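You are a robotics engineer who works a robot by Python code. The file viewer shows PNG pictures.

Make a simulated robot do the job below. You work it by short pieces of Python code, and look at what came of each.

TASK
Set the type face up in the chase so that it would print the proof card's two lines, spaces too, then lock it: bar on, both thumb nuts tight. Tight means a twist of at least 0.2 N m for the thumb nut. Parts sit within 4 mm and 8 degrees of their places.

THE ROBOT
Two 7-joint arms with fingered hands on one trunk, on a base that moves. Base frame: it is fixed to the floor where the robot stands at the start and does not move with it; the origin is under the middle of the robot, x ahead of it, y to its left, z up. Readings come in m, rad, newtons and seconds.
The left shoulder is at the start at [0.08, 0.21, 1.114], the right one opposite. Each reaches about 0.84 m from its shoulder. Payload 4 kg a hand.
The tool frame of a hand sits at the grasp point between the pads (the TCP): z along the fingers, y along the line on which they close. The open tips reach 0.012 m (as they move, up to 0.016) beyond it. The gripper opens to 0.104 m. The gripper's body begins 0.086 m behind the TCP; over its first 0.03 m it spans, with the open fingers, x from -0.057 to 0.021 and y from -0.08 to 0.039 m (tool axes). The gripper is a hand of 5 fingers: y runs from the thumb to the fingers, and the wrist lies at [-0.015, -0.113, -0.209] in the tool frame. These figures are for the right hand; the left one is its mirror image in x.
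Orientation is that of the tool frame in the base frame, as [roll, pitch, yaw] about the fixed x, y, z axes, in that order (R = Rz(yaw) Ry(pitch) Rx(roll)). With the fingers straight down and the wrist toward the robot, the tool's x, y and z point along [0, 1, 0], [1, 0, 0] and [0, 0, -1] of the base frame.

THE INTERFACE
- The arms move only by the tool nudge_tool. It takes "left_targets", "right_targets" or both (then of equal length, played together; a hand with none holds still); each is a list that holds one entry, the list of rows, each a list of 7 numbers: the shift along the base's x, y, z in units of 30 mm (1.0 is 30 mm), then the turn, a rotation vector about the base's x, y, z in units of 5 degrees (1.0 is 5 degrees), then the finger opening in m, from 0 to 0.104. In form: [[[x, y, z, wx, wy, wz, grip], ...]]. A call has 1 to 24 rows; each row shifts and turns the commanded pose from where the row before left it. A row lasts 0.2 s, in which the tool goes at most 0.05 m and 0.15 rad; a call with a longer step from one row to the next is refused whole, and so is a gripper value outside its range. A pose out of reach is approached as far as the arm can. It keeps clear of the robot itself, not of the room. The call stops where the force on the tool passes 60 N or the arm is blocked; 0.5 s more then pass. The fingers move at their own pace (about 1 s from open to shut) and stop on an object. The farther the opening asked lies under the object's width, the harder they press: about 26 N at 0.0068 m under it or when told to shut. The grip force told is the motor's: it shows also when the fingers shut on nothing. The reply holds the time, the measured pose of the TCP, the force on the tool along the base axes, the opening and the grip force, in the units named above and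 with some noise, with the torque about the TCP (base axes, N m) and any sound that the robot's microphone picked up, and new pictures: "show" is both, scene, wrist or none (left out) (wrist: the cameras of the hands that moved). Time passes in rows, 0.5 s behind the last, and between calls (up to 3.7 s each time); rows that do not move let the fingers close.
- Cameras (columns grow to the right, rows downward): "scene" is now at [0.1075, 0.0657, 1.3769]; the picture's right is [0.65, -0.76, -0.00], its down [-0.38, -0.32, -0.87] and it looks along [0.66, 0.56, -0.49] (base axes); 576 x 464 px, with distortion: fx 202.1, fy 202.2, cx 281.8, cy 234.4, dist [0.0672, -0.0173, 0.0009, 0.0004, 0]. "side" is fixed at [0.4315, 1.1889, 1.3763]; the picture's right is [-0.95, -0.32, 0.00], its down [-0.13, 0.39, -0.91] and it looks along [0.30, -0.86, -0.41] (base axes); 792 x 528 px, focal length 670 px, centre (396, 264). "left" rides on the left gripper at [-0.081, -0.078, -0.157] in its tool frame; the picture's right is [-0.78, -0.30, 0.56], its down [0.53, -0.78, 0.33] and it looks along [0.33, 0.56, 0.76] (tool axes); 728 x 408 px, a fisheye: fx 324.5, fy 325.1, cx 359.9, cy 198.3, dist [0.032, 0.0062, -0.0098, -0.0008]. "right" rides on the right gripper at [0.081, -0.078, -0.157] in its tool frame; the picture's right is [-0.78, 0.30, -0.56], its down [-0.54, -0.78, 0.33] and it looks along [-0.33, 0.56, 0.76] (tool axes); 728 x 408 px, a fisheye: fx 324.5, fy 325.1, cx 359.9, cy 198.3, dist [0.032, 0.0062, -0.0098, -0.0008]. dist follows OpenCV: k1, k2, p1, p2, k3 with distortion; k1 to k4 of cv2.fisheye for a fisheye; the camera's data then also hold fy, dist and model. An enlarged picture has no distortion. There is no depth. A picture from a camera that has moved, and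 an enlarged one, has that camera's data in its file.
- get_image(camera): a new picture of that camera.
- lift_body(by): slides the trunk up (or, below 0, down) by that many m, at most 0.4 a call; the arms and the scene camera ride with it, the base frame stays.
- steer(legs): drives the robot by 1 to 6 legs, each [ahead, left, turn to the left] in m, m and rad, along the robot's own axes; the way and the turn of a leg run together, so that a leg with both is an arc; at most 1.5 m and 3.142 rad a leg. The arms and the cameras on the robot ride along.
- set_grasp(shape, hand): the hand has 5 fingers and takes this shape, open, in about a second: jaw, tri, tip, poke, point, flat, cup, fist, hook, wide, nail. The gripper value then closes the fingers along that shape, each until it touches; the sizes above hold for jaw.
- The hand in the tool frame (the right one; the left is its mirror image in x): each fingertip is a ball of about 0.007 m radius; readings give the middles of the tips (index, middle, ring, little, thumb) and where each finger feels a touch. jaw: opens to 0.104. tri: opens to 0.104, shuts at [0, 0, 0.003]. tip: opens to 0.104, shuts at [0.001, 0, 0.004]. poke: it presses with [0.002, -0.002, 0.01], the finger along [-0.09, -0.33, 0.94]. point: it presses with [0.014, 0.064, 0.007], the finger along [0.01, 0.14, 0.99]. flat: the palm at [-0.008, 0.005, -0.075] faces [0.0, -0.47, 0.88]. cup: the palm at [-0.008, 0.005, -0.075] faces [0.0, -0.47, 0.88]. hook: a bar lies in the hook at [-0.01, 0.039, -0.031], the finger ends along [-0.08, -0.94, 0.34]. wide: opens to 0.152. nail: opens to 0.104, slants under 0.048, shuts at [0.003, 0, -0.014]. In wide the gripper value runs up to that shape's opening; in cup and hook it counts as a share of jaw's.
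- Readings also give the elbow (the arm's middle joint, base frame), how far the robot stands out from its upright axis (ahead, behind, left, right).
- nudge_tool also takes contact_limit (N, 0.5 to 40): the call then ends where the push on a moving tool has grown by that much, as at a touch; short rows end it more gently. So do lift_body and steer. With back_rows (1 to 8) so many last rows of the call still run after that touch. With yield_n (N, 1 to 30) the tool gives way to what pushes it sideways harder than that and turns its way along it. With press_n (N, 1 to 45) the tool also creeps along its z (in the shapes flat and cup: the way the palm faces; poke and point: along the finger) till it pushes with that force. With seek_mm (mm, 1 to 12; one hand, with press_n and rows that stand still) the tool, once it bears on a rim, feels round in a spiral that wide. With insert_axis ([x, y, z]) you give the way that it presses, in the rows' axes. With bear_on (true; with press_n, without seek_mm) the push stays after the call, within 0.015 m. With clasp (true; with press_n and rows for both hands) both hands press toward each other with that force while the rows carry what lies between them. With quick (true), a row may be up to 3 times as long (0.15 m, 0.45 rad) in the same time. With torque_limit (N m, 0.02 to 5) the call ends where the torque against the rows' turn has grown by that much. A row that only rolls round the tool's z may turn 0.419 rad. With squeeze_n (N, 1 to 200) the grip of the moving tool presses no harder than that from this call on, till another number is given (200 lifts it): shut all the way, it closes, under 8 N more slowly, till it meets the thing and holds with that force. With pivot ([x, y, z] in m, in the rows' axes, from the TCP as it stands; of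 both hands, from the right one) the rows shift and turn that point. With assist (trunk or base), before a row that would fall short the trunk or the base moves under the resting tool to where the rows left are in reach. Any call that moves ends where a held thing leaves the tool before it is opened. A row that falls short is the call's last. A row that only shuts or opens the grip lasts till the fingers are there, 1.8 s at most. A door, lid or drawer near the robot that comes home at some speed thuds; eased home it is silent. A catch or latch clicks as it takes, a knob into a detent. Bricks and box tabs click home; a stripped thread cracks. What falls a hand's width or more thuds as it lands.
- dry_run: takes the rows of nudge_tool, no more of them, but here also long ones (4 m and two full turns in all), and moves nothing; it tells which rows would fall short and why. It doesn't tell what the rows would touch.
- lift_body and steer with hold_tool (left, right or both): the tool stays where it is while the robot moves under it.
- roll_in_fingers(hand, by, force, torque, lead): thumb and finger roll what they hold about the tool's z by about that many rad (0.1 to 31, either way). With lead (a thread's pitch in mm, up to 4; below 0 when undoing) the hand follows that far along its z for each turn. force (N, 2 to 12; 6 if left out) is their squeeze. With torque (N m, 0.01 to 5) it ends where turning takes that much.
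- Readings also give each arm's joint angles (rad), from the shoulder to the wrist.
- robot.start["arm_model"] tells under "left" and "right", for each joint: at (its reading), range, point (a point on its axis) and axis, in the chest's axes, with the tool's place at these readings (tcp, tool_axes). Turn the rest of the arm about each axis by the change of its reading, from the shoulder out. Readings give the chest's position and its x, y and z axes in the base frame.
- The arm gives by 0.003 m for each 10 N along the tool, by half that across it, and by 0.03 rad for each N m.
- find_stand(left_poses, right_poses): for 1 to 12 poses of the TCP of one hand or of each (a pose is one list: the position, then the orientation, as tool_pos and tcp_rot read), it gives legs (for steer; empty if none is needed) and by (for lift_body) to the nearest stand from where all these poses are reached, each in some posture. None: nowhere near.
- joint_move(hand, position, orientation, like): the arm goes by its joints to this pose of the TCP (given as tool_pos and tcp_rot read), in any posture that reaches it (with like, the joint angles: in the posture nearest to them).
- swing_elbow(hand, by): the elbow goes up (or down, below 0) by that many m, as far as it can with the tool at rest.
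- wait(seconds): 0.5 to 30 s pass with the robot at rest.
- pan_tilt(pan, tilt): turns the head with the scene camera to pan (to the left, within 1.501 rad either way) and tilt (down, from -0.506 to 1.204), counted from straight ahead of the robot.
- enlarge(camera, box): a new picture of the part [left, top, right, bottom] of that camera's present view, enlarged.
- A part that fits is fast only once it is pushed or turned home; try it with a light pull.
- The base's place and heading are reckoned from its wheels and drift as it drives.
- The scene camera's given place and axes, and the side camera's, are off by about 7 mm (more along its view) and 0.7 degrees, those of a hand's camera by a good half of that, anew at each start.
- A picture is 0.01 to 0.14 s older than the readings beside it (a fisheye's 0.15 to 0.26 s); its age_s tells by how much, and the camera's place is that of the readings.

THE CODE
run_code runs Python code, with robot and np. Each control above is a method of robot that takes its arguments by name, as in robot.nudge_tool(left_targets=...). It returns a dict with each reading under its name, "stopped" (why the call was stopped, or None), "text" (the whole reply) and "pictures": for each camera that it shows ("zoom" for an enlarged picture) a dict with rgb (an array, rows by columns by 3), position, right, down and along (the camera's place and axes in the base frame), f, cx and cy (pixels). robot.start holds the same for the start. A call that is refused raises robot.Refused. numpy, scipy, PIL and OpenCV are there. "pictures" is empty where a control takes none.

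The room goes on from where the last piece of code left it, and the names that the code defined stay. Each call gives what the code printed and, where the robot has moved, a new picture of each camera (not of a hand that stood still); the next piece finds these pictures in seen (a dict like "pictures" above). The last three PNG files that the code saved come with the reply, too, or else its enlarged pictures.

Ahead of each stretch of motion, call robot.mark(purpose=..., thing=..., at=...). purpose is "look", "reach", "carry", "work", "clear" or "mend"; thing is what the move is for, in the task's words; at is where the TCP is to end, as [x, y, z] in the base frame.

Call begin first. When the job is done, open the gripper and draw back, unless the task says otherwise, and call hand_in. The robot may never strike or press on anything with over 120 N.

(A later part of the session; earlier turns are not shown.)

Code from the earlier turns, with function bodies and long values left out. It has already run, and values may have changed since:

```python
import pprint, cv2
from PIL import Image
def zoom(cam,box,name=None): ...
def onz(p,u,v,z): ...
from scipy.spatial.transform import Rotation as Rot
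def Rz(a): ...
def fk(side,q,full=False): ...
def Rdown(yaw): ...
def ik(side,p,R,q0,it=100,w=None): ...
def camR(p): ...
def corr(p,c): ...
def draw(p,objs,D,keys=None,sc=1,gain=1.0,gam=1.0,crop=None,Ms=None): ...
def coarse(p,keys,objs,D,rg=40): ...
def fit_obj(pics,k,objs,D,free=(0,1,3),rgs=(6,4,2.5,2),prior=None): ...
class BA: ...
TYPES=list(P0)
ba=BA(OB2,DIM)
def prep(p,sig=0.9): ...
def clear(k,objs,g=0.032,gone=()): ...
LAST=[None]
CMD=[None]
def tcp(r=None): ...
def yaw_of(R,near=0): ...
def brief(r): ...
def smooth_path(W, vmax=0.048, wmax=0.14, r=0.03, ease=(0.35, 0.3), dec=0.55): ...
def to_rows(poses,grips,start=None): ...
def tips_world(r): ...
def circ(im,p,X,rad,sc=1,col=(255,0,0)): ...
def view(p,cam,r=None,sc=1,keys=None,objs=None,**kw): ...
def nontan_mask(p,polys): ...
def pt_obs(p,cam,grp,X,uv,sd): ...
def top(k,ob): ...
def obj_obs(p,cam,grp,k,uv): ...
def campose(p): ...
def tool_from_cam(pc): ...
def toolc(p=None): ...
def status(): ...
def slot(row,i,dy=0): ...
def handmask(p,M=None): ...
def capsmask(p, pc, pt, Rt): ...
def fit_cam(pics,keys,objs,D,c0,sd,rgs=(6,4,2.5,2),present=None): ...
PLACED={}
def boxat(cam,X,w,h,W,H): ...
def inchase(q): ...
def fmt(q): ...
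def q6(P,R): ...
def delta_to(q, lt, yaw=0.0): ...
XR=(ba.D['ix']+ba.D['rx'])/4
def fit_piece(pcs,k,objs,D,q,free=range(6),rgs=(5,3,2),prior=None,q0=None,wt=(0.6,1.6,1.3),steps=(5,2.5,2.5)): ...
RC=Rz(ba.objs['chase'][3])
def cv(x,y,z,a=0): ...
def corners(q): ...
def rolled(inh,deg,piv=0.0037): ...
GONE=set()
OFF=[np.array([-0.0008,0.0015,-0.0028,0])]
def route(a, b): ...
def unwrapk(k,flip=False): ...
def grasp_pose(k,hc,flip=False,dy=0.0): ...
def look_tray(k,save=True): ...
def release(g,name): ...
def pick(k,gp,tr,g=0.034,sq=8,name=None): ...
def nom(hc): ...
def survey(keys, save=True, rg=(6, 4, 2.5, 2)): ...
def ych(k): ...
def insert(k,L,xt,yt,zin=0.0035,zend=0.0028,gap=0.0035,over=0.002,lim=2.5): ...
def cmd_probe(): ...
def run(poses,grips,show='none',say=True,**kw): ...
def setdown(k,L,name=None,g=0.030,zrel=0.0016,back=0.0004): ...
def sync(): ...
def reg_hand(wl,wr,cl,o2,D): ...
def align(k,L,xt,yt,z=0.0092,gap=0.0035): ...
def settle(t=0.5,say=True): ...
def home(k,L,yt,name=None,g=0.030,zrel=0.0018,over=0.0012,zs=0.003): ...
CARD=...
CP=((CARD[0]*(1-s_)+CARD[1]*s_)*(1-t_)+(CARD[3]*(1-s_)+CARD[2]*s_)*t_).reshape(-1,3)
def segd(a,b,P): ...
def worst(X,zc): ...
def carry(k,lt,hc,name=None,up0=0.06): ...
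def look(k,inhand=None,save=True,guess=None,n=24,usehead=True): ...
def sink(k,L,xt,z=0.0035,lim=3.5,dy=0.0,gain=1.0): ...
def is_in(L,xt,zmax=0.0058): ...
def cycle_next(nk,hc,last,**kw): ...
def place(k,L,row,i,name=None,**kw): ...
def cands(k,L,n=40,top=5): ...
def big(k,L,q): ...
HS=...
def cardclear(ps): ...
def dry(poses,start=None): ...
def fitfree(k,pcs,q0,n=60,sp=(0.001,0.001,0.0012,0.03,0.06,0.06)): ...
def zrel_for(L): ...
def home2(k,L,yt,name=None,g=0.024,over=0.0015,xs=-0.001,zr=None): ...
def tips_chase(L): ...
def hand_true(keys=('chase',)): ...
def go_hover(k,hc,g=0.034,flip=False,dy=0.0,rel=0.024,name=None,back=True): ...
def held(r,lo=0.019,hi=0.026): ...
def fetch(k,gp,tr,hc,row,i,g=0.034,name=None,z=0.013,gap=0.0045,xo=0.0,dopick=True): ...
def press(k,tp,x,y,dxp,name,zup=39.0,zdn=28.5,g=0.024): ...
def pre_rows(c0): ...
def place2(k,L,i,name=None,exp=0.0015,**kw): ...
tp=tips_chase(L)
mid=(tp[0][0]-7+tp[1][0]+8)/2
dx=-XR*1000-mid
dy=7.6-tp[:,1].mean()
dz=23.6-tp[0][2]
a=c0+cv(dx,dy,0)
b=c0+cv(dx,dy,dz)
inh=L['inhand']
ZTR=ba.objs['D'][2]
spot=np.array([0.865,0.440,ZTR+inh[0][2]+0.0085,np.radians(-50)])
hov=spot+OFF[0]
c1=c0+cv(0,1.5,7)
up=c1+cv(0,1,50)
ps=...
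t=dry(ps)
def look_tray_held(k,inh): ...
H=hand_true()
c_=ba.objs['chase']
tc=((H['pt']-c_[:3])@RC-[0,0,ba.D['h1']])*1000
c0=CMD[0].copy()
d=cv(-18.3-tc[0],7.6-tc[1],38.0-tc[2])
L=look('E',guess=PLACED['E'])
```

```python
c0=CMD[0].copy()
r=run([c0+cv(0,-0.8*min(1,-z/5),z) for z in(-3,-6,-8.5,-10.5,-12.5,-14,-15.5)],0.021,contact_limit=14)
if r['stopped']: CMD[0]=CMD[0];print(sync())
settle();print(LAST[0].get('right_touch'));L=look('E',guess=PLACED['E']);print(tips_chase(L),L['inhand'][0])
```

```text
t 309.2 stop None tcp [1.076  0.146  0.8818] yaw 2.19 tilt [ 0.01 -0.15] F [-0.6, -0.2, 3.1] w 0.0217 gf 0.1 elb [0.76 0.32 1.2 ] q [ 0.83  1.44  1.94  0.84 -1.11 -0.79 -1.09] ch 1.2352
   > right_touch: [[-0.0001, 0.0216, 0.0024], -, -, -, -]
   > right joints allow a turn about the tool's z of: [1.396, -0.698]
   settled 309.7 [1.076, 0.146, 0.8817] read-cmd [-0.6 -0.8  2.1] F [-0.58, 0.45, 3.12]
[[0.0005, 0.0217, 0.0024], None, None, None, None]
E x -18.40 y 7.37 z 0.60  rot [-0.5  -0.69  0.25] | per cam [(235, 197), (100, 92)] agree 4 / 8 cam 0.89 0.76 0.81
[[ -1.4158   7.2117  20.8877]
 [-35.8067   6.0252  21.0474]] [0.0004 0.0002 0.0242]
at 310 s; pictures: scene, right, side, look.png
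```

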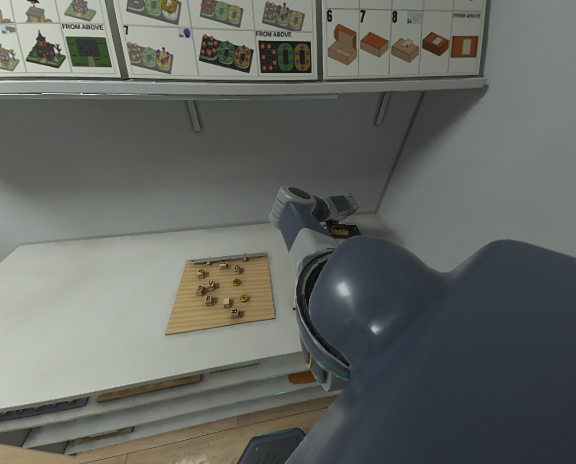

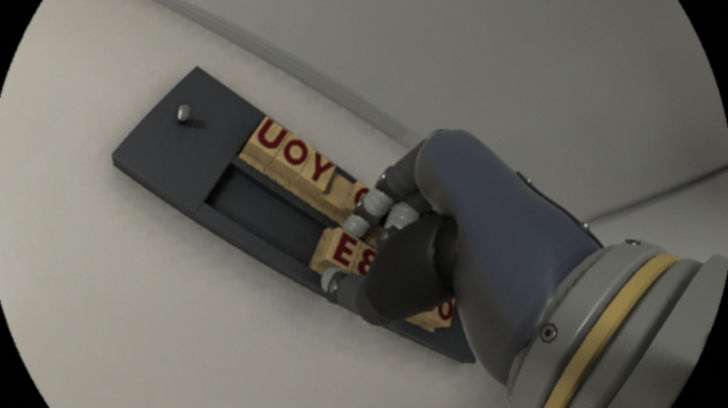

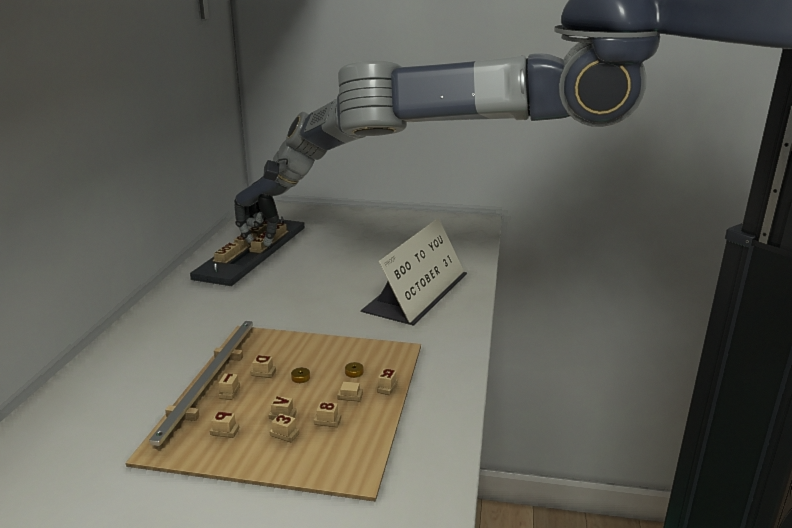

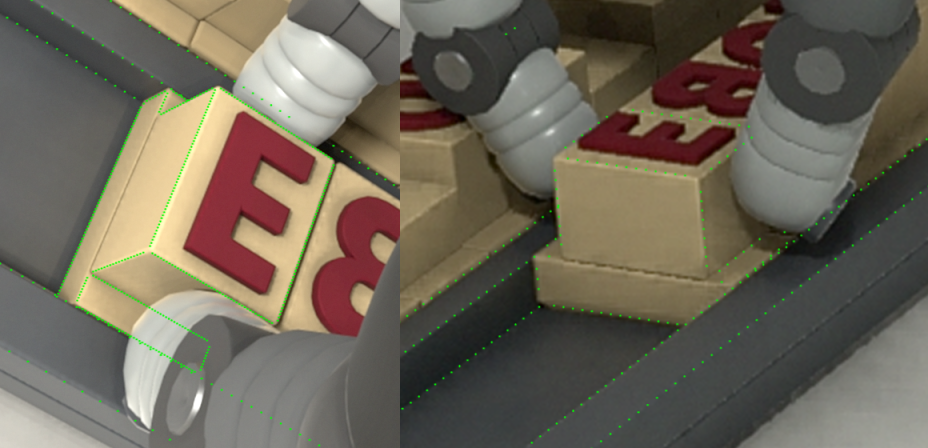

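```python
c=CMD[0]+cv(-0.5,0,2.2)
r=run([CMD[0].copy(),c,c],[0.0,0.0,0.0],squeeze_n=8);settle();print(LAST[0].get('right_touch'));L=look('E',guess=PLACED['E']);print(tips_chase(L),L['inhand'][0])
if held(LAST[0],0.019,0.0245) and L['inhand'][0][2]<0.027:
    inh=L['inhand'];del PLACED['E']
    c0=CMD[0].copy();spot=np.array([0.865,0.440,ZTR+inh[0][2]+0.007,np.radians(-50)]);hov=spot+OFF[0]
    c1=c0+cv(-0.5,1.5,7);up=c1+cv(0,1,50)
    ps=np.array([c0+cv(-0.3,0.3,3),c1]+list(smooth_path([c1,up,route(up,hov),hov+[0,0,0.05,0],hov],r=[0.03,0.1,0.03],ease=(0.25,0.25))));t=dry(ps);assert t.startswith('every')
    robot.mark(purpose='mend',thing='type E, to turn it round',at=[float(x) for x in spot[:3]])
    r=run(ps,0.0);settle();assert held(LAST[0]);qE,pt,Rt=look_tray_held('E',inh);survey(['O3','B1'])
```

```text
t 310.8 stop None tcp [1.0757 0.1456 0.882 ] yaw 1.96 tilt [ 0.   -0.03] F [0.8, 1.0, -0.7] w 0.0178 gf 7.6 elb [0.76 0.32 1.2 ] q [ 0.83  1.44  1.94  0.84 -1.11 -0.8  -1.09] ch 1.2348
   > right_touch: [[0.0004, 0.0116, 0.0041], -, -, -, [0.0001, -0.0098, 0.0026]]
   > right joints allow a turn about the tool's z of: [1.396, -0.698]
   settled 311.3 [1.0759, 0.1455, 0.8817] read-cmd [-0.2 -1.3 -0.1] F [0.79, 0.3, -0.19]
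[[0.0001, 0.012, 0.0046], None, None, None, [0.0, -0.0105, 0.0035]]
E x -18.46 y 7.37 z 0.66  rot [-0.17 -0.3   0.36] | per cam [(223, 187), (93, 79)] agree 5 / 11 cam 0.9 0.62 0.81
[[ -2.3161   6.2987  20.9631]
 [-35.0141   6.6389  21.8937]] [0.0009 0.0003 0.0241]
t 314.3 stop stopped in row 14 (right hand): the held thing left the tool; the commanded pose is now the measured one tcp [0.8826 0.4083 0.9432] yaw -44.16 tilt [-0.39 -0.07] F [0.2, 0.5, -0.6] w 0.0057 gf 0.1 elb [0.51 0.56 1.2 ] q [-0.42  1.45  1.76  1.58 -1.88 -0.86  0.74] ch 1.2377
   > right joints allow a turn about the tool's z of: [2.094, -0.349]
   > heard: thud
   > stopped in row 14 (right hand): the held thing left the tool; the commanded pose is now the measured one
   settled 314.9 [0.8827, 0.4098, 0.944] read-cmd [ 18.6 -28.9  31.5] F [-0.26, 0.31, -0.12]
Traceback (most recent call last):
  File "code87", line 9, in <module>
    r=run(ps,0.0);settle();assert held(LAST[0]);qE,pt,Rt=look_tray_held('E',inh);survey(['O3','B1'])
                                  ~~~~^^^^^^^^^
AssertionError
at 315 s; pictures: scene, right, side, look.png
```

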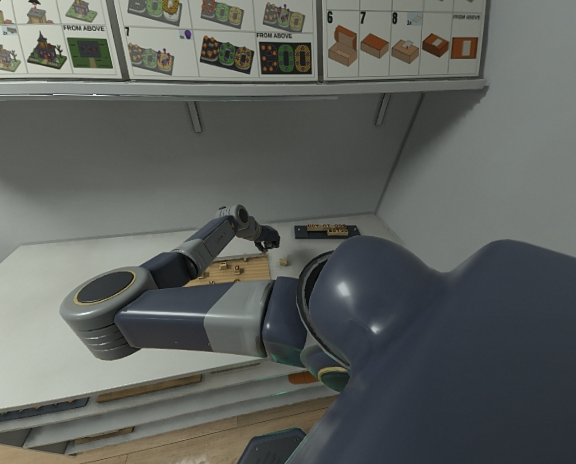

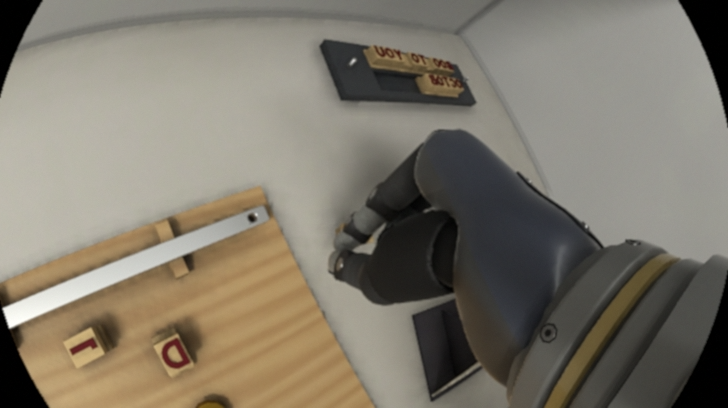

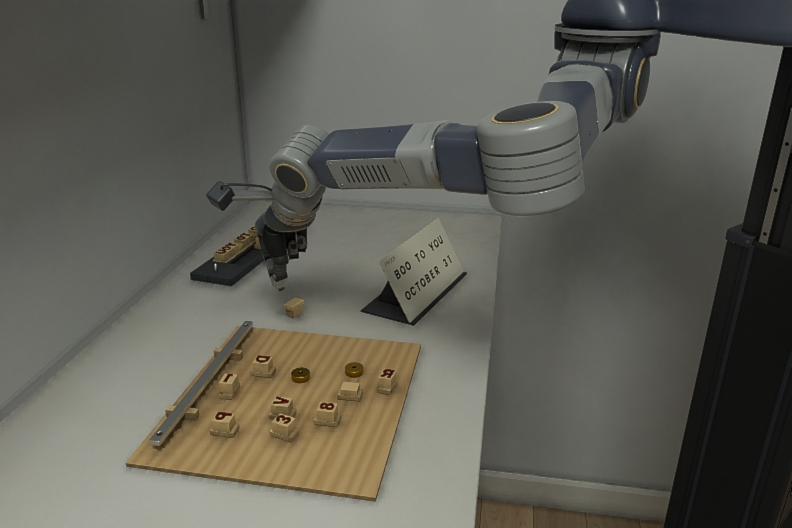

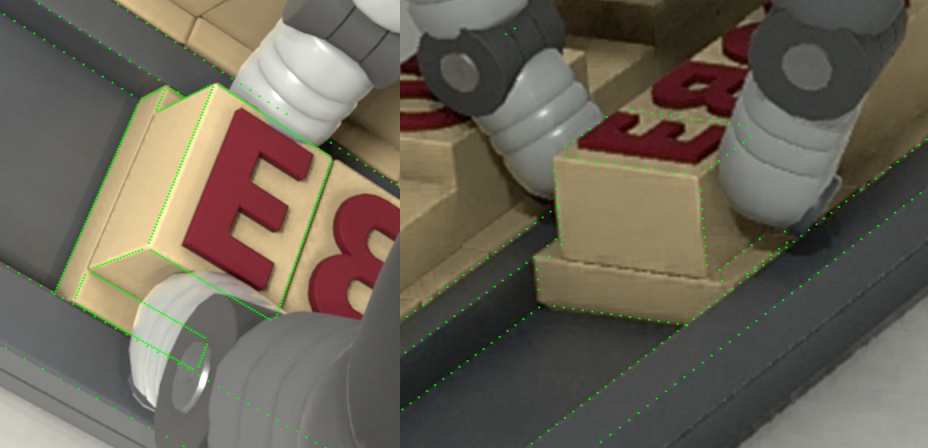

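```python
CMD[0]=np.r_[LAST[0]['right_tool_pos'],yaw_of(tcp()[1])];print(sync())
def bright(p,sc=1): return cv2.resize(np.clip((p['rgb']/255.)**0.75*320,0,255).astype(np.uint8),None,fx=sc,fy=sc,interpolation=cv2.INTER_CUBIC)
sE=prep(zoom('side',[228,263,360,351]));hE=prep(zoom('scene',[236,222,332,299]));hc_=prep(zoom('scene',[282,190,378,267]));rc=zoom('right',[330,30,480,110])
Image.fromarray(np.hstack([bright(sE,2)[300:800,550:1050],bright(hE,4)[700:1200,900:1400]])).save('a.png')
Image.fromarray(bright(hc_,3)[520:900,150:1450]).save('b.png');Image.fromarray(bright(rc)).save('c.png')
```

```text
[ 0.0005 -0.0004 -0.0007]
at 315 s; pictures: scene, side, a.png, b.png, c.png
```

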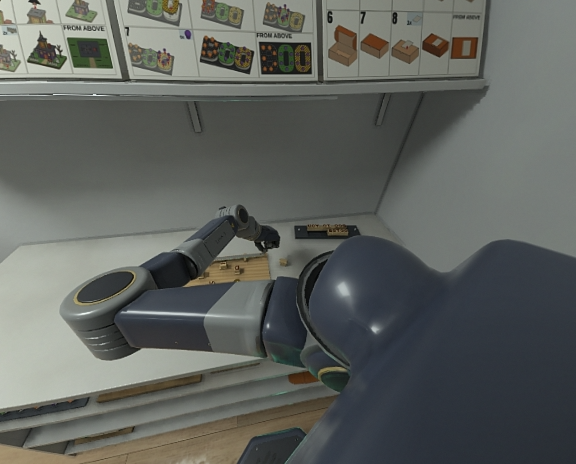

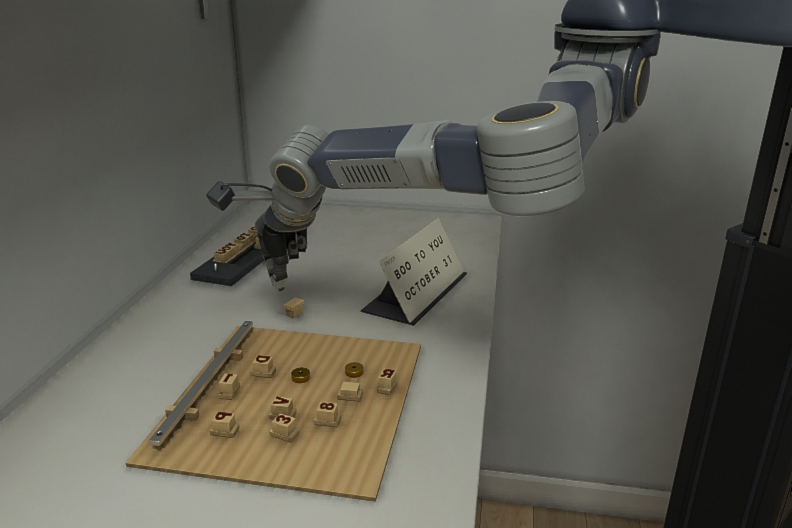

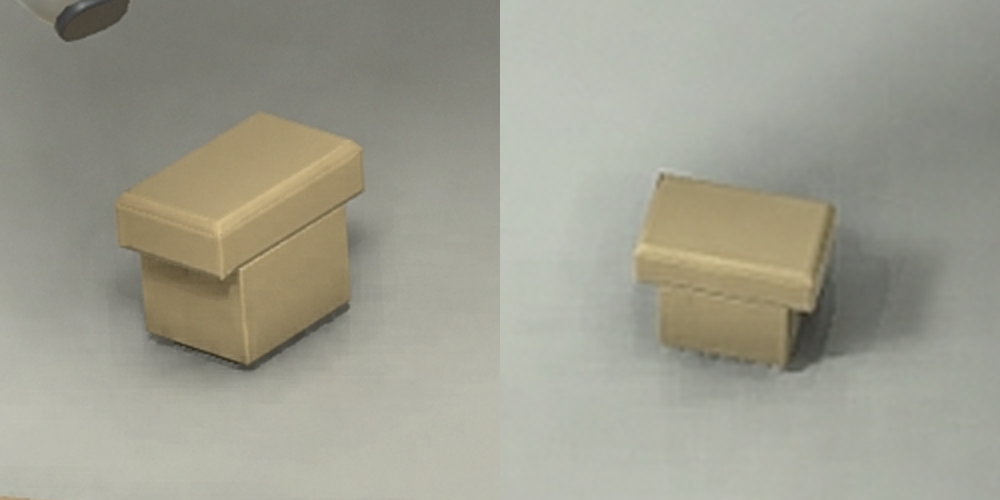

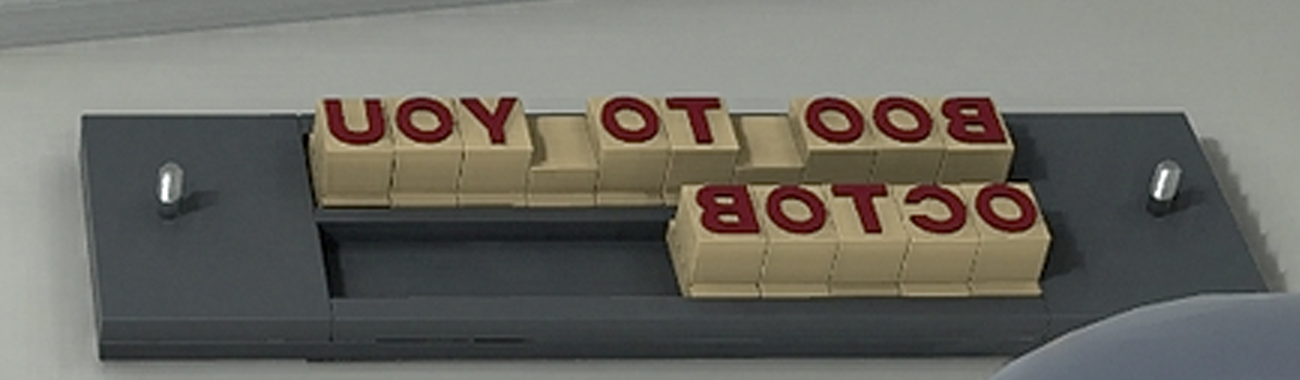

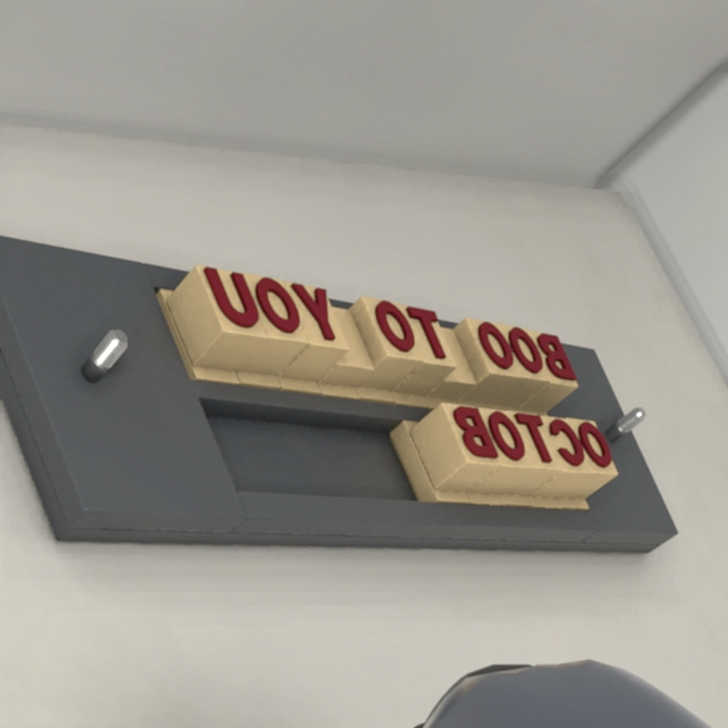

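```python
import inspect
import types
fs=[(k,v) for k,v in globals().items() if isinstance(v,types.FunctionType) and v.__module__ in(None,'__main__','builtins') or (isinstance(v,types.FunctionType) and v.__code__.co_filename.startswith('<'))]
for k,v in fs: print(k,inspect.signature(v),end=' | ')
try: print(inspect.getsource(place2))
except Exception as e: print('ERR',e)
print(ba.D)
```

```text
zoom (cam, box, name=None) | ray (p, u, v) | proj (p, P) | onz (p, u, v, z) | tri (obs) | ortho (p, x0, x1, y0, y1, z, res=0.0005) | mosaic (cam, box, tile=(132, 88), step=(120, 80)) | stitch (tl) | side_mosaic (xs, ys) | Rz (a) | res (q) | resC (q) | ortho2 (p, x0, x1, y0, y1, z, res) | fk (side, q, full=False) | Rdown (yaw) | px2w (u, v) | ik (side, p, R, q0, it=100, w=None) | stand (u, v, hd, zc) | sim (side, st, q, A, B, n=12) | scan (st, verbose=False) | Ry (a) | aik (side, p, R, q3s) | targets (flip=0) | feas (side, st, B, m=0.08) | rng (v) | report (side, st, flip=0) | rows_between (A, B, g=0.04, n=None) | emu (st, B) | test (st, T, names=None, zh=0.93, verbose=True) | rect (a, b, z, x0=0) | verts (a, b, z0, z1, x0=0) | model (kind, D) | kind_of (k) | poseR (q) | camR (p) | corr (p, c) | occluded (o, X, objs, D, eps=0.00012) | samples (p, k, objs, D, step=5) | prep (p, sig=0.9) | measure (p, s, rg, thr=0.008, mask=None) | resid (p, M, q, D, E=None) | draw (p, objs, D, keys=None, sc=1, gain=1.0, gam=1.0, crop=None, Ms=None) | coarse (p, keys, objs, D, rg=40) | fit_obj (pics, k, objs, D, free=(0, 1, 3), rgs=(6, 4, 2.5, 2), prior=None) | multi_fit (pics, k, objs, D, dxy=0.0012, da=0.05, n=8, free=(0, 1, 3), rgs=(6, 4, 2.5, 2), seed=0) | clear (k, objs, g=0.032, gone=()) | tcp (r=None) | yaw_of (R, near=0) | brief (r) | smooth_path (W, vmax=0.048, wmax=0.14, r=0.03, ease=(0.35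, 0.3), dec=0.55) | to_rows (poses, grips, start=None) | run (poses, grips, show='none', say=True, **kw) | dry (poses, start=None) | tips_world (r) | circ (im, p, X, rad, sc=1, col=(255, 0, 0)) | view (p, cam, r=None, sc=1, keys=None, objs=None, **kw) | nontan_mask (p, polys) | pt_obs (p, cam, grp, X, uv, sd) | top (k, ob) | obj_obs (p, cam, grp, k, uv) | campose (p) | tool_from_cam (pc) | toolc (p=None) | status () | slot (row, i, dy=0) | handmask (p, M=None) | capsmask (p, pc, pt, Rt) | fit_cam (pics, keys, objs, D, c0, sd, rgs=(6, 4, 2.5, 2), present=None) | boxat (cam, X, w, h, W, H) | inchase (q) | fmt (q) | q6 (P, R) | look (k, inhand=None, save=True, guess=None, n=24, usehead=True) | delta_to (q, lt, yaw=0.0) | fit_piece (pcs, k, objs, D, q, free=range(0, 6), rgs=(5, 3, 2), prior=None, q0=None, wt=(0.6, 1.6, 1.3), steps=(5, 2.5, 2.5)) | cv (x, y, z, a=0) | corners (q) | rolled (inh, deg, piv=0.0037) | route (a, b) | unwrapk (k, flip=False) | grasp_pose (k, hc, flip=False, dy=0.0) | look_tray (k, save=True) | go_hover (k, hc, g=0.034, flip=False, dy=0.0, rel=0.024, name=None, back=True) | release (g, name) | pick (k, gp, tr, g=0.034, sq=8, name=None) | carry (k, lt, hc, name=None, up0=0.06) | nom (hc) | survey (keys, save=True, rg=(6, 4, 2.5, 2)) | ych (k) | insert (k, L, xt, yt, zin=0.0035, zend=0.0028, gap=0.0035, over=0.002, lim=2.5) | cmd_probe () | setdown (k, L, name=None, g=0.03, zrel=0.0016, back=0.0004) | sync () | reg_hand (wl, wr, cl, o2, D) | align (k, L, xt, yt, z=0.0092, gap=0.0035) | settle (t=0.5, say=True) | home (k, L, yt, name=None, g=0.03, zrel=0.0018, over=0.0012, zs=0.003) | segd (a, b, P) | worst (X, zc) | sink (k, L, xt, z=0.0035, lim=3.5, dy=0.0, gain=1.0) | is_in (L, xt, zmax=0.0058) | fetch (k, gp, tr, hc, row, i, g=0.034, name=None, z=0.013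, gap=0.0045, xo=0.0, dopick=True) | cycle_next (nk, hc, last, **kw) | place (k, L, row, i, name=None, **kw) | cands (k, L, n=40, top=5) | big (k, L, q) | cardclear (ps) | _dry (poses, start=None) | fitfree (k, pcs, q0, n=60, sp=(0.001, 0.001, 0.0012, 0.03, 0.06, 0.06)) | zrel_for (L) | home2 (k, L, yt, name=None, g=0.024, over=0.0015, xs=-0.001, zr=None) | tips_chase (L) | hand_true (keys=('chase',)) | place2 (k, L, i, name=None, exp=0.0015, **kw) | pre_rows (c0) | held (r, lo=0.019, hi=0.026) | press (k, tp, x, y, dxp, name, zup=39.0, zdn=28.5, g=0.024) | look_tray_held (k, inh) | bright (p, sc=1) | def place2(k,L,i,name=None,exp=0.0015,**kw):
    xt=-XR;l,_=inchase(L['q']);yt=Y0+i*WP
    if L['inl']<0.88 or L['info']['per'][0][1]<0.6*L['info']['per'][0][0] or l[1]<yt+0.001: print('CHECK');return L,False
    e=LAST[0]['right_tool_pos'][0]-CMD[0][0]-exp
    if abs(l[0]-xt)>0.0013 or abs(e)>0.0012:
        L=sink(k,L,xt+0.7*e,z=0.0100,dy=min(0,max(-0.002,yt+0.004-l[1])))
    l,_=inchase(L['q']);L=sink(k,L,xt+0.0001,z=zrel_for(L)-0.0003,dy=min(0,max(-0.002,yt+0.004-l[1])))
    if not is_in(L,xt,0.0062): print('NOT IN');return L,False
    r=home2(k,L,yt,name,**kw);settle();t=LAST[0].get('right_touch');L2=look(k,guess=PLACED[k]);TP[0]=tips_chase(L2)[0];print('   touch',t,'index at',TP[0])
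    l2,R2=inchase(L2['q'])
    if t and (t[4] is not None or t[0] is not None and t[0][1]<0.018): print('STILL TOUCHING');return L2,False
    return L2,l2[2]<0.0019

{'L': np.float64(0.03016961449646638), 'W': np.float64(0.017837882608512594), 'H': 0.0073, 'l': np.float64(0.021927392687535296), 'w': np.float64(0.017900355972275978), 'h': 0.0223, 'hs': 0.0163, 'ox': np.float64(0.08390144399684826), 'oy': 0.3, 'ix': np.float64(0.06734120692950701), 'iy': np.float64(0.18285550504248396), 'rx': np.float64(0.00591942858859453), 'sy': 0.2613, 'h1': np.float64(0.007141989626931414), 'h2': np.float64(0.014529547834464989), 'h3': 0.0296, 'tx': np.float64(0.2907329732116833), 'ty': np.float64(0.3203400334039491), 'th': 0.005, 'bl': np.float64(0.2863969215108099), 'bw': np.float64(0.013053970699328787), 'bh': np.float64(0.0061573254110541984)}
at 315 s; pictures: none, as the robot has not moved
```

```python
P_side=robot.get_image(camera='side')['pictures']['side'];P_head=robot.get_image(camera='scene')['pictures']['scene'];P_hand=robot.get_image(camera='right')['pictures']['right']
Image.fromarray(P_side['rgb']).save('a.png');Image.fromarray(cv2.resize(P_head['rgb'],None,fx=1.5,fy=1.5,interpolation=cv2.INTER_CUBIC)).save('b.png');Image.fromarray(P_hand['rgb']).save('c.png')
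```

```text
at 315 s; pictures: a.png, b.png, c.png
```

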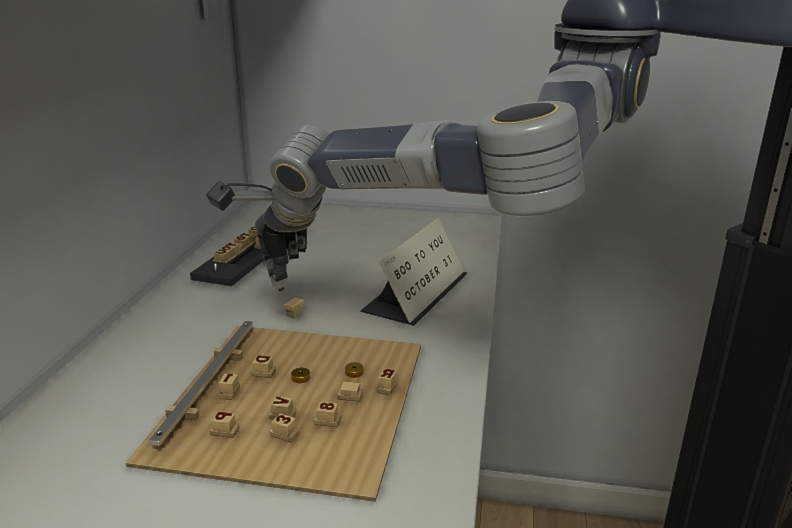

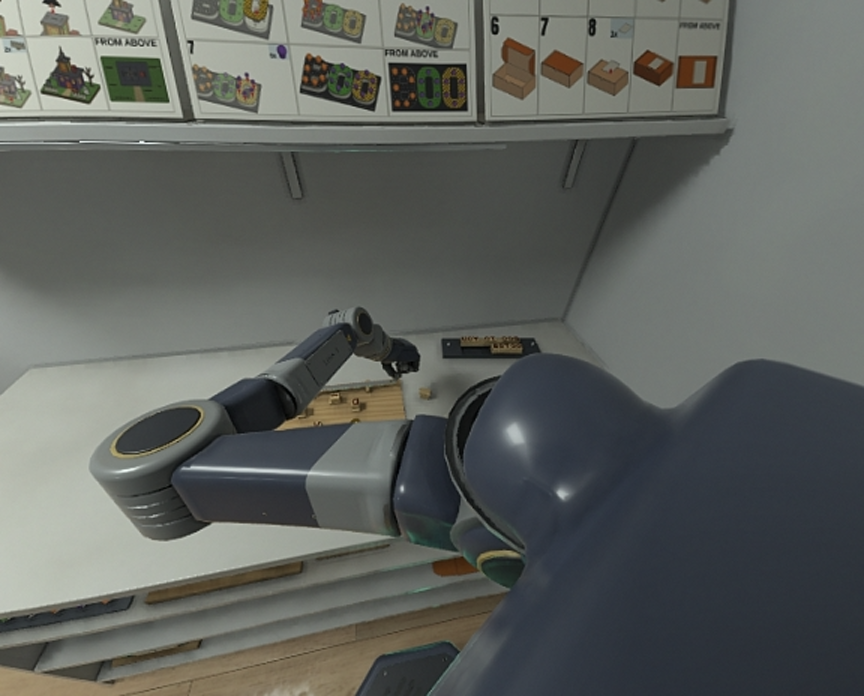

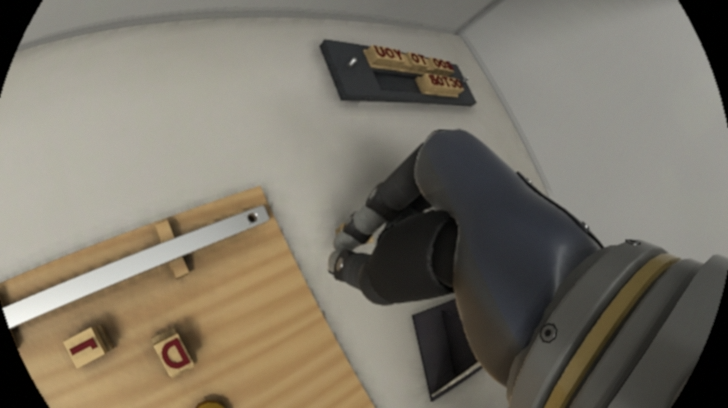

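```python
sE=zoom('side',[294-33,307-22,294+33,307+22]);hE=zoom('scene',[284-24,262-19,284+24,262+19])
Image.fromarray(bright(sE)).save('a.png');Image.fromarray(bright(hE)).save('b.png')
print(sE['rgb'].shape,hE['rgb'].shape)
print(robot.start['arm_model']['right'])
```

```text
(528, 792, 3) (461, 576, 3)
{'at': [-0.25761, 1.22435, -0.49201, 1.32296, 0.13474, -1.91899, 0.65904], 'range': [[-1.8675, 1.8675], [-1.15192, 2.16421], [-2.56563, 2.56563], [0.03491, 2.56563], [-2.86234, 2.86234], [-2.00713, 2.00713], [-3.00197, 3.00197]], 'point': [[0.0774, -0.212, 0.0699], [0.0776, -0.2119, -0.0001], [0.1595, -0.1903, -0.0304], [0.3473, -0.1505, -0.1179], [0.3675, -0.0974, -0.0379], [0.4462, 0.0198, 0.1094], [0.4885, 0.0199, 0.0536]], 'axis': [[0.0022, 0.0017, -1.0], [0.2547, -0.967, -0.0011], [0.9103, 0.2402, -0.3372], [0.3787, -0.8122, 0.4437], [0.3856, 0.5743, 0.7221], [0.4882, -0.7911, 0.3685], [0.6044, 0.0019, -0.7967]], 'slides': [False, False, False, False, False, False, False], 'tcp': [0.5603, 0.0352, -0.0994], 'tool_axes': [[-0.0005, 1.0, 0.002], [1.0, 0.0005, 0.0032], [0.0032, 0.002, -1.0]]}
at 315 s; pictures: a.png, b.png
```

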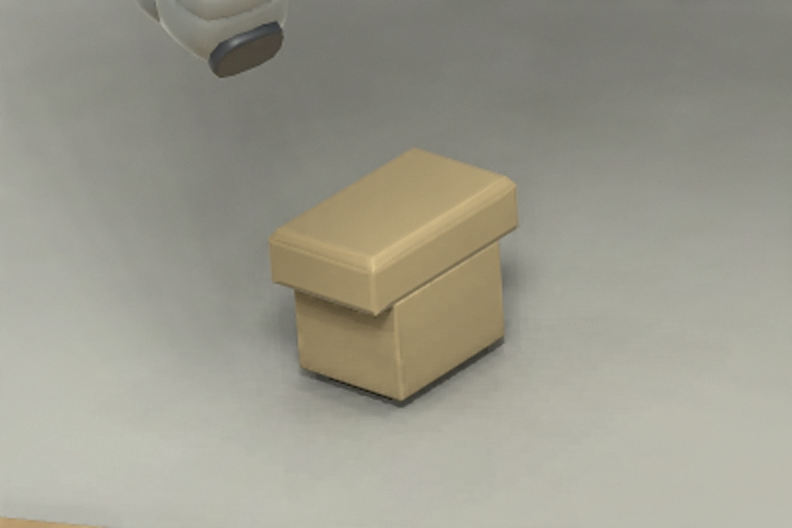

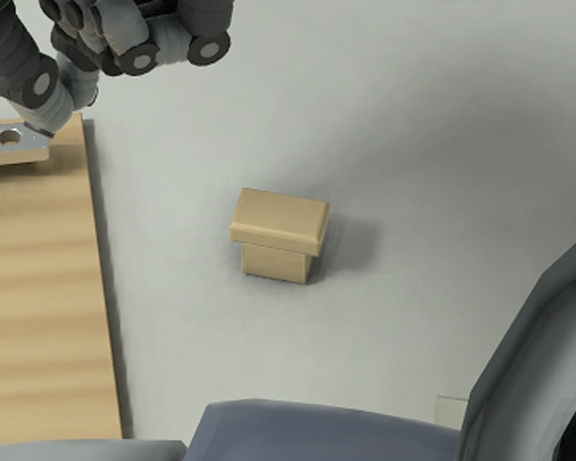

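```python
ps_=corr(prep(sE),ba.cam['side']);ph_=corr(prep(hE),ba.cam['head'])
ZT=ba.objs['chase'][2]
pts=[(272,238),(373,263),(516,182),(415,149)]
W_=np.array([onz(ps_,u,v,ZT+0.0238) for u,v in pts]);print(np.round(W_,4),np.round(np.linalg.norm(np.diff(np.vstack([W_,W_[:1]]),axis=0),axis=1)*1000,1))
d=W_[1]-W_[2]+W_[0]-W_[3];a=np.arctan2(d[1],d[0]);print(np.degrees(a))
q0=np.r_[W_.mean(0)[:2],ZT+0.0243,a,np.pi,0]
def fitany(k,pcs,q0,n=30,sp=(0.001,0.001,0.0005,0.04,0.02,0.02),prior=(0.004,0.004,0.001,0.15,0.05,0.05),wt=(1,1),steps=(4,3),rgs=(8,5,3,2)):
    rs=np.random.RandomState(0);out=[]
    for t in range(n):
        out.append(fit_piece(pcs,k,{k:q0},ba.D,q0+rs.randn(6)*sp*(t>0),rgs=rgs,prior=list(prior),q0=q0,wt=wt,steps=steps))
    out.sort(key=lambda a:-a[1]['score'])
    for a in out[:3]: print(np.round(a[0][:3],4),np.round(np.degrees(a[0][3:]),1),round(a[1]['score'],1),a[1]['per'])
    return out[0][0]
qE=fitany('E',[ps_,ph_],q0,wt=(0.6,1.0))
Image.fromarray(np.hstack([draw(ps_,{'E':qE},ba.D,gain=1.3,gam=0.75)[100:461,200:600],draw(ph_,{'E':qE},ba.D,gain=1.1)[100:461,130:430]])).save('a.png')
print(np.round(HS,3));print(CARD)
print(robot.dry_run(right_targets=[[[0,0,0,1,0,0,0.03]]])['text'])
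```

```text
[[0.9065 0.3581 0.8762]
 [0.8905 0.3598 0.8762]
 [0.8834 0.3323 0.8762]
 [0.9008 0.3283 0.8762]] [16.1 28.4 17.9 30.3]
77.41333469354103
[0.8961 0.3424 0.875 ] [ 78.2 175.8  -0.3] 227.2 [(301, 165), (142, 128)]
[0.897  0.3423 0.8749] [ 77.4 179.2   0.2] 217.6 [(308, 212), (132, 117)]
[0.8962 0.3425 0.8749] [ 77.3 175.8   0.6] 217.3 [(306, 154), (141, 128)]
[[ 0.     0.022  0.004  0.01 ]
 [ 0.     0.035 -0.012  0.011]
 [ 0.     0.045 -0.035  0.012]
 [ 0.    -0.024  0.003  0.011]
 [ 0.    -0.03  -0.03   0.014]
 [-0.015  0.035 -0.03   0.013]
 [-0.03   0.035 -0.035  0.013]
 [-0.047  0.03  -0.04   0.013]
 [-0.047  0.01  -0.05   0.013]
 [-0.045 -0.03  -0.1    0.02 ]
 [ 0.     0.     0.012  0.02 ]]
[[0.7644 0.2999 0.9504]
 [0.7331 0.0824 0.9511]
 [0.6725 0.091  0.8548]
 [0.7033 0.3093 0.8547]]
every row is in reach
right fingertips at the last pose, as now bent (base frame): [[0.888, 0.407, 0.939], [0.875, 0.401, 0.991], [0.861, 0.391, 0.998], [0.852, 0.384, 1.004], [0.879, 0.413, 0.94]]
at 315 s; pictures: scene, side, a.png
```

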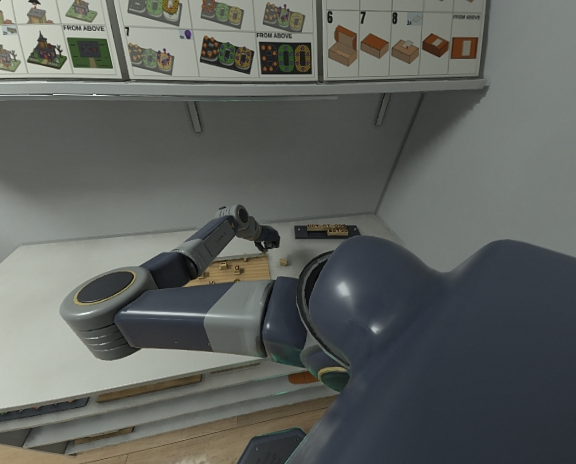

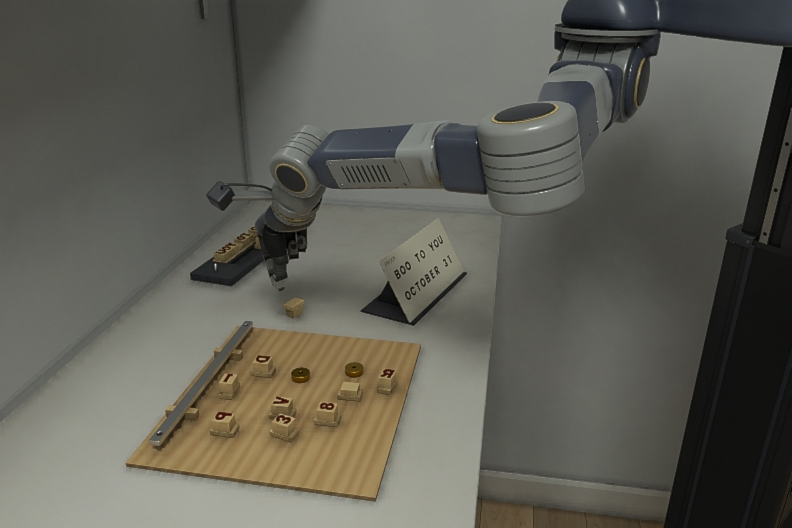

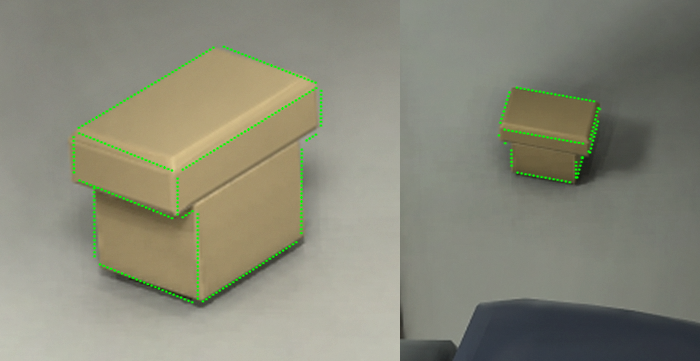

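```python
def R5(X): return Rz(X[3])@Rot.from_rotvec([X[4],0,0]).as_matrix()@Rdown(0)
C5=[np.r_[CMD[0],0.0]]
def rows5(poses,grips,start=None):
    c=np.array(C5[0] if start is None else start,float);rows=[];grips=np.broadcast_to(grips,(len(poses),))
    for X,g in zip(poses,grips):
        w=Rot.from_matrix(R5(X)@R5(c).T).as_rotvec();rows.append([float(v) for v in [*((X[:3]-c[:3])/0.03),*(np.degrees(w)/5),g]]);c=X
    return rows
def at5(P,yaw,lean,back=0.0):
    X=np.r_[P,np.radians(yaw),np.radians(lean)];X[:3]-=R5(X)[:,2]*(0.0036+back);return X
def path5(W,vmax=0.048,wmax=0.135,r=0.03,ease=(0.35,0.3),dec=0.55):
    W=np.array(W,float);pts=[W[0]]
    def ln(d): return max(np.linalg.norm(d[:3]),np.linalg.norm(d[3:])*vmax/wmax)
    rr=np.broadcast_to(r,(max(len(W)-2,1),))
    for i in range(1,len(W)-1):
        a=W[i-1]-W[i];b=W[i+1]-W[i]
        A=W[i]+a*min(0.5 if i>1 else 0.7,rr[i-1]/max(ln(a),1e-9));B=W[i]+b*min(0.5 if i<len(W)-2 else 0.7,rr[i-1]/max(ln(b),1e-9))
        for t in np.linspace(0,1,12): pts.append((1-t)**2*A+2*t*(1-t)*W[i]+t*t*B)
    pts.append(W[-1]);pts=np.array(pts)
    s=np.r_[0,np.cumsum([ln(d)+1e-12 for d in np.diff(pts,axis=0)])];Lt=s[-1]
    for n in range(1,80):
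        i=np.arange(n);v=np.minimum(1,np.minimum(ease[0]*1.6**i,ease[1]*(1/dec)**(n-1-i)))
        if v.sum()*vmax>=Lt: break
    ss=np.cumsum(v)/v.sum()*Lt
    return np.stack([np.interp(ss,s,pts[:,j]) for j in range(W.shape[1])],1)
def dry5(ps,start=None):
    ps=np.array(ps)
    if len(ps)>24: ps=ps[::-2][::-1]
    return robot.dry_run(right_targets=[rows5(ps,0.03,start)])['text'].split('\nright finger')[0]
ZTB=0.8512
g1=at5([0.897,0.3423,ZTB+0.0123],-12.6,-42);h1_=at5([0.897,0.3423,ZTB+0.0123],-12.6,-42,0.035)
spot=np.array([0.96,0.21])
s1=at5([*spot,ZTB+0.0133],0,32);g2=at5([*spot,ZTB+0.0133],0,-52);s2=at5([*spot,ZTB+0.016],0,32)
mid=(g1+s1)/2+[0,0,0.03,0,0]
print(dry5([h1_,g1,mid,s1,(s1+g2)/2,g2,(s1+g2)/2,s2,at5([*spot,ZTB+0.05],0,0),at5([*spot,ZTB+0.02],90,0)]))
print(dry5([h1_,g1,mid,s1,(s1+g2)/2,g2,(s1+g2)/2,s2,at5([*spot,ZTB+0.05],0,0),at5([*spot,ZTB+0.02],-90,0)]))
```

```text
every row is in reach
every row is in reach
at 315 s; pictures: scene, side
```

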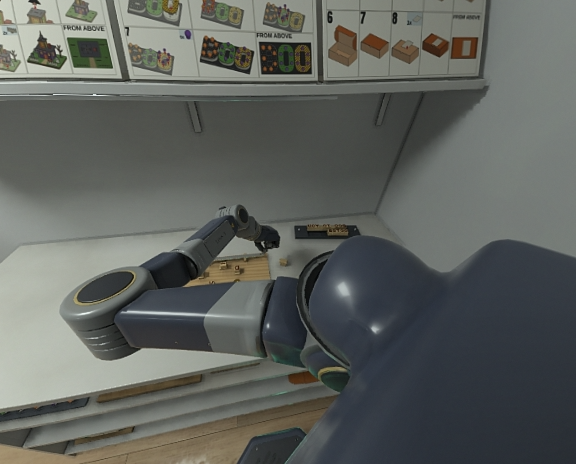

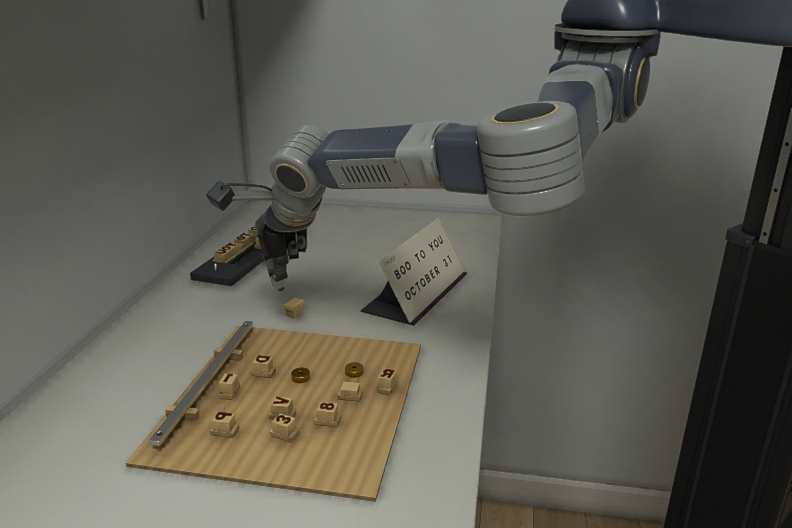

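```python
r=LAST[0];cp_=np.array(r['chest position']);Rc=np.array(r['chest axes']).T;q=np.array(r['right_joint angles'])
p,R,ax,pt=fk('right',q,True);print('fk check',np.round(cp_+Rc@p,4),np.round(cp_+pt@Rc.T,3))
def seg(a,b,n=8): return np.linspace(a,b,n)
def clr5(ps,q,verbose=True):
    out=[]
    for X in ps:
        q,e=ik('right',Rc.T@(X[:3]-cp_),Rc.T@R5(X),q);p,R,ax,pt=fk('right',q,True);pw=cp_+pt@Rc.T
        T=lambda v:X[:3]+R5(X)@np.array(v)
        wr=T([-0.015,-0.113,-0.209]);el=pw[3]
        sp=[(P,0.048) for P in seg(wr,el,12)]+[(T(v),0.042) for v in seg([-0.017,-0.02,-0.1],[-0.015,-0.113,-0.209],6)]+[(T([0.081,-0.078,-0.157]),0.024),(T([-0.045,0.025,-0.036]),0.010),(T([-0.028,0.028,-0.028]),0.011)]
        cc=min(np.linalg.norm(CP-P,axis=1).min()-rr for P,rr in sp);zz=[P[2]-rr-ZTB for P,rr in sp]
        out.append((cc,zz[-3],min(zz[-2:]),min(zz[:-3]),*el,*q))
    out=np.array(out)
    if verbose: print('card %.3f cam %.3f knuckles %.3f arm %.3f'%tuple(out[:,:4].min(0)),'elbow end',np.round(out[-1,4:7],2),'q',np.round(out[-1,7:],2),'cam at',np.round(T([0.081,-0.078,-0.157]),3))
    return q
A=path5([C5[0],h1_+[0,0,0.02,0,0],h1_]);print(len(A));q=clr5(A,q)
q=clr5([g1],q)
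B=path5([g1,g1+[0,0,0.022,0,0.05],s1+[0,0,0.022,0,-0.05],s1]);print(len(B));q=clr5(B,q)
Cc=path5([s1,g2]);print(len(Cc));q=clr5(Cc,q)
q=clr5(path5([g2,s2]),q)
```

```text
fk check [0.8819 0.4084 0.9441] [[0.469 0.265 1.307]
 [0.469 0.265 1.237]
 [0.486 0.353 1.227]
 [0.506 0.562 1.206]
 [0.594 0.522 1.191]
 [0.79  0.477 1.153]
 [0.82  0.448 1.097]]
10
card 0.117 cam 0.079 knuckles 0.070 arm 0.085 elbow end [0.53 0.54 1.13] q [-0.33  1.19  1.72  1.22 -2.22 -0.91  0.42] cam at [0.863 0.546 0.955]
card 0.120 cam 0.053 knuckles 0.044 arm 0.059 elbow end [0.53 0.53 1.11] q [-0.32  1.13  1.76  1.25 -2.18 -0.84  0.42] cam at [0.857 0.523 0.929]
13
card 0.091 cam 0.074 knuckles 0.013 arm 0.050 elbow end [0.76 0.32 1.21] q [ 0.83  1.43  2.15  1.25 -0.77 -1.31 -1.33] cam at [0.882 0.194 1.044]
14
card 0.073 cam 0.024 knuckles 0.016 arm 0.048 elbow end [0.65 0.5  1.19] q [ 0.1   1.39  2.22  1.3  -0.48  0.29 -2.04] cam at [0.882 0.386 0.9  ]
card 0.073 cam 0.032 knuckles 0.016 arm 0.052 elbow end [0.77 0.31 1.22] q [ 0.86  1.48  2.22  1.25 -0.84 -1.27 -1.37] cam at [0.882 0.194 1.046]
at 315 s; pictures: none, as the robot has not moved
```

```python
spot=np.array([0.965,0.195])
s1=at5([*spot,ZTB+0.0133],-28,32);g2=at5([*spot,ZTB+0.0133],-28,-52);s2=at5([*spot,ZTB+0.016],-28,32)
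q=np.array(LAST[0]['right_joint angles']);q=clr5(A,q,0);q=clr5([g1],q,0)
q=clr5(path5([g1,g1+[0,0,0.022,0,0.05],s1+[0,0,0.022,0,-0.05],s1]),q);q=clr5(path5([s1,g2]),q);q=clr5(path5([g2,s2]),q)
def run5(poses,grips,say=True,**kw):
    poses=np.atleast_2d(np.array(poses,float));rows=rows5(poses,grips);assert len(rows)<=24
    r=robot.nudge_tool(right_targets=[rows],show='none',**kw);LAST[0]=r
    if not r['stopped']: C5[0]=poses[-1].copy()
    else: C5[0]=poses[min(r.get('row',len(poses)-1),len(poses)-1)].copy()
    CMD[0]=C5[0][:4].copy()
    if say: brief(r)
    return r
o5=np.r_[OFF[0][:3],0,0]
A=path5([C5[0],h1_+o5+[0,0,0.015,0,0.05],h1_+o5]);t=dry5(A);print(t);assert t.startswith('every')
robot.mark(purpose='mend',thing='fallen type E: turn it face up',at=[float(x) for x in g1[:3]])
r=run5(A,0.034);settle()
```

```text
card 0.060 cam 0.074 knuckles 0.013 arm 0.050 elbow end [0.75 0.37 1.21] q [ 0.64  1.45  2.2   1.5  -0.47 -1.03 -1.16] cam at [0.888 0.217 1.044]
card 0.066 cam 0.024 knuckles 0.016 arm 0.048 elbow end [0.66 0.45 1.1 ] q [ 0.26  1.09  1.57  0.8  -2.37 -1.04  0.54] cam at [0.979 0.387 0.9  ]
card 0.062 cam 0.032 knuckles 0.016 arm 0.052 elbow end [0.75 0.37 1.22] q [ 0.65  1.48  2.22  1.51 -0.49 -1.02 -1.18] cam at [0.888 0.217 1.046]
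every row is in reach
t 318.0 stop None tcp [0.9025 0.3675 0.8918] yaw -12.46 tilt [-41.15   8.94] F [0.2, -0.9, -0.4] w 0.0348 gf 0.1 elb [0.53 0.54 1.13] q [-0.33  1.19  1.72  1.24 -2.21 -0.9   0.41] ch 1.2349
   > right joints allow a turn about the tool's z of: [1.222, -2.443]
   settled 318.5 [0.9024, 0.3674, 0.8918] read-cmd [1.3 0.4 1.4] F [0.23, 0.31, -0.14]
at 319 s; pictures: scene, right, side
```

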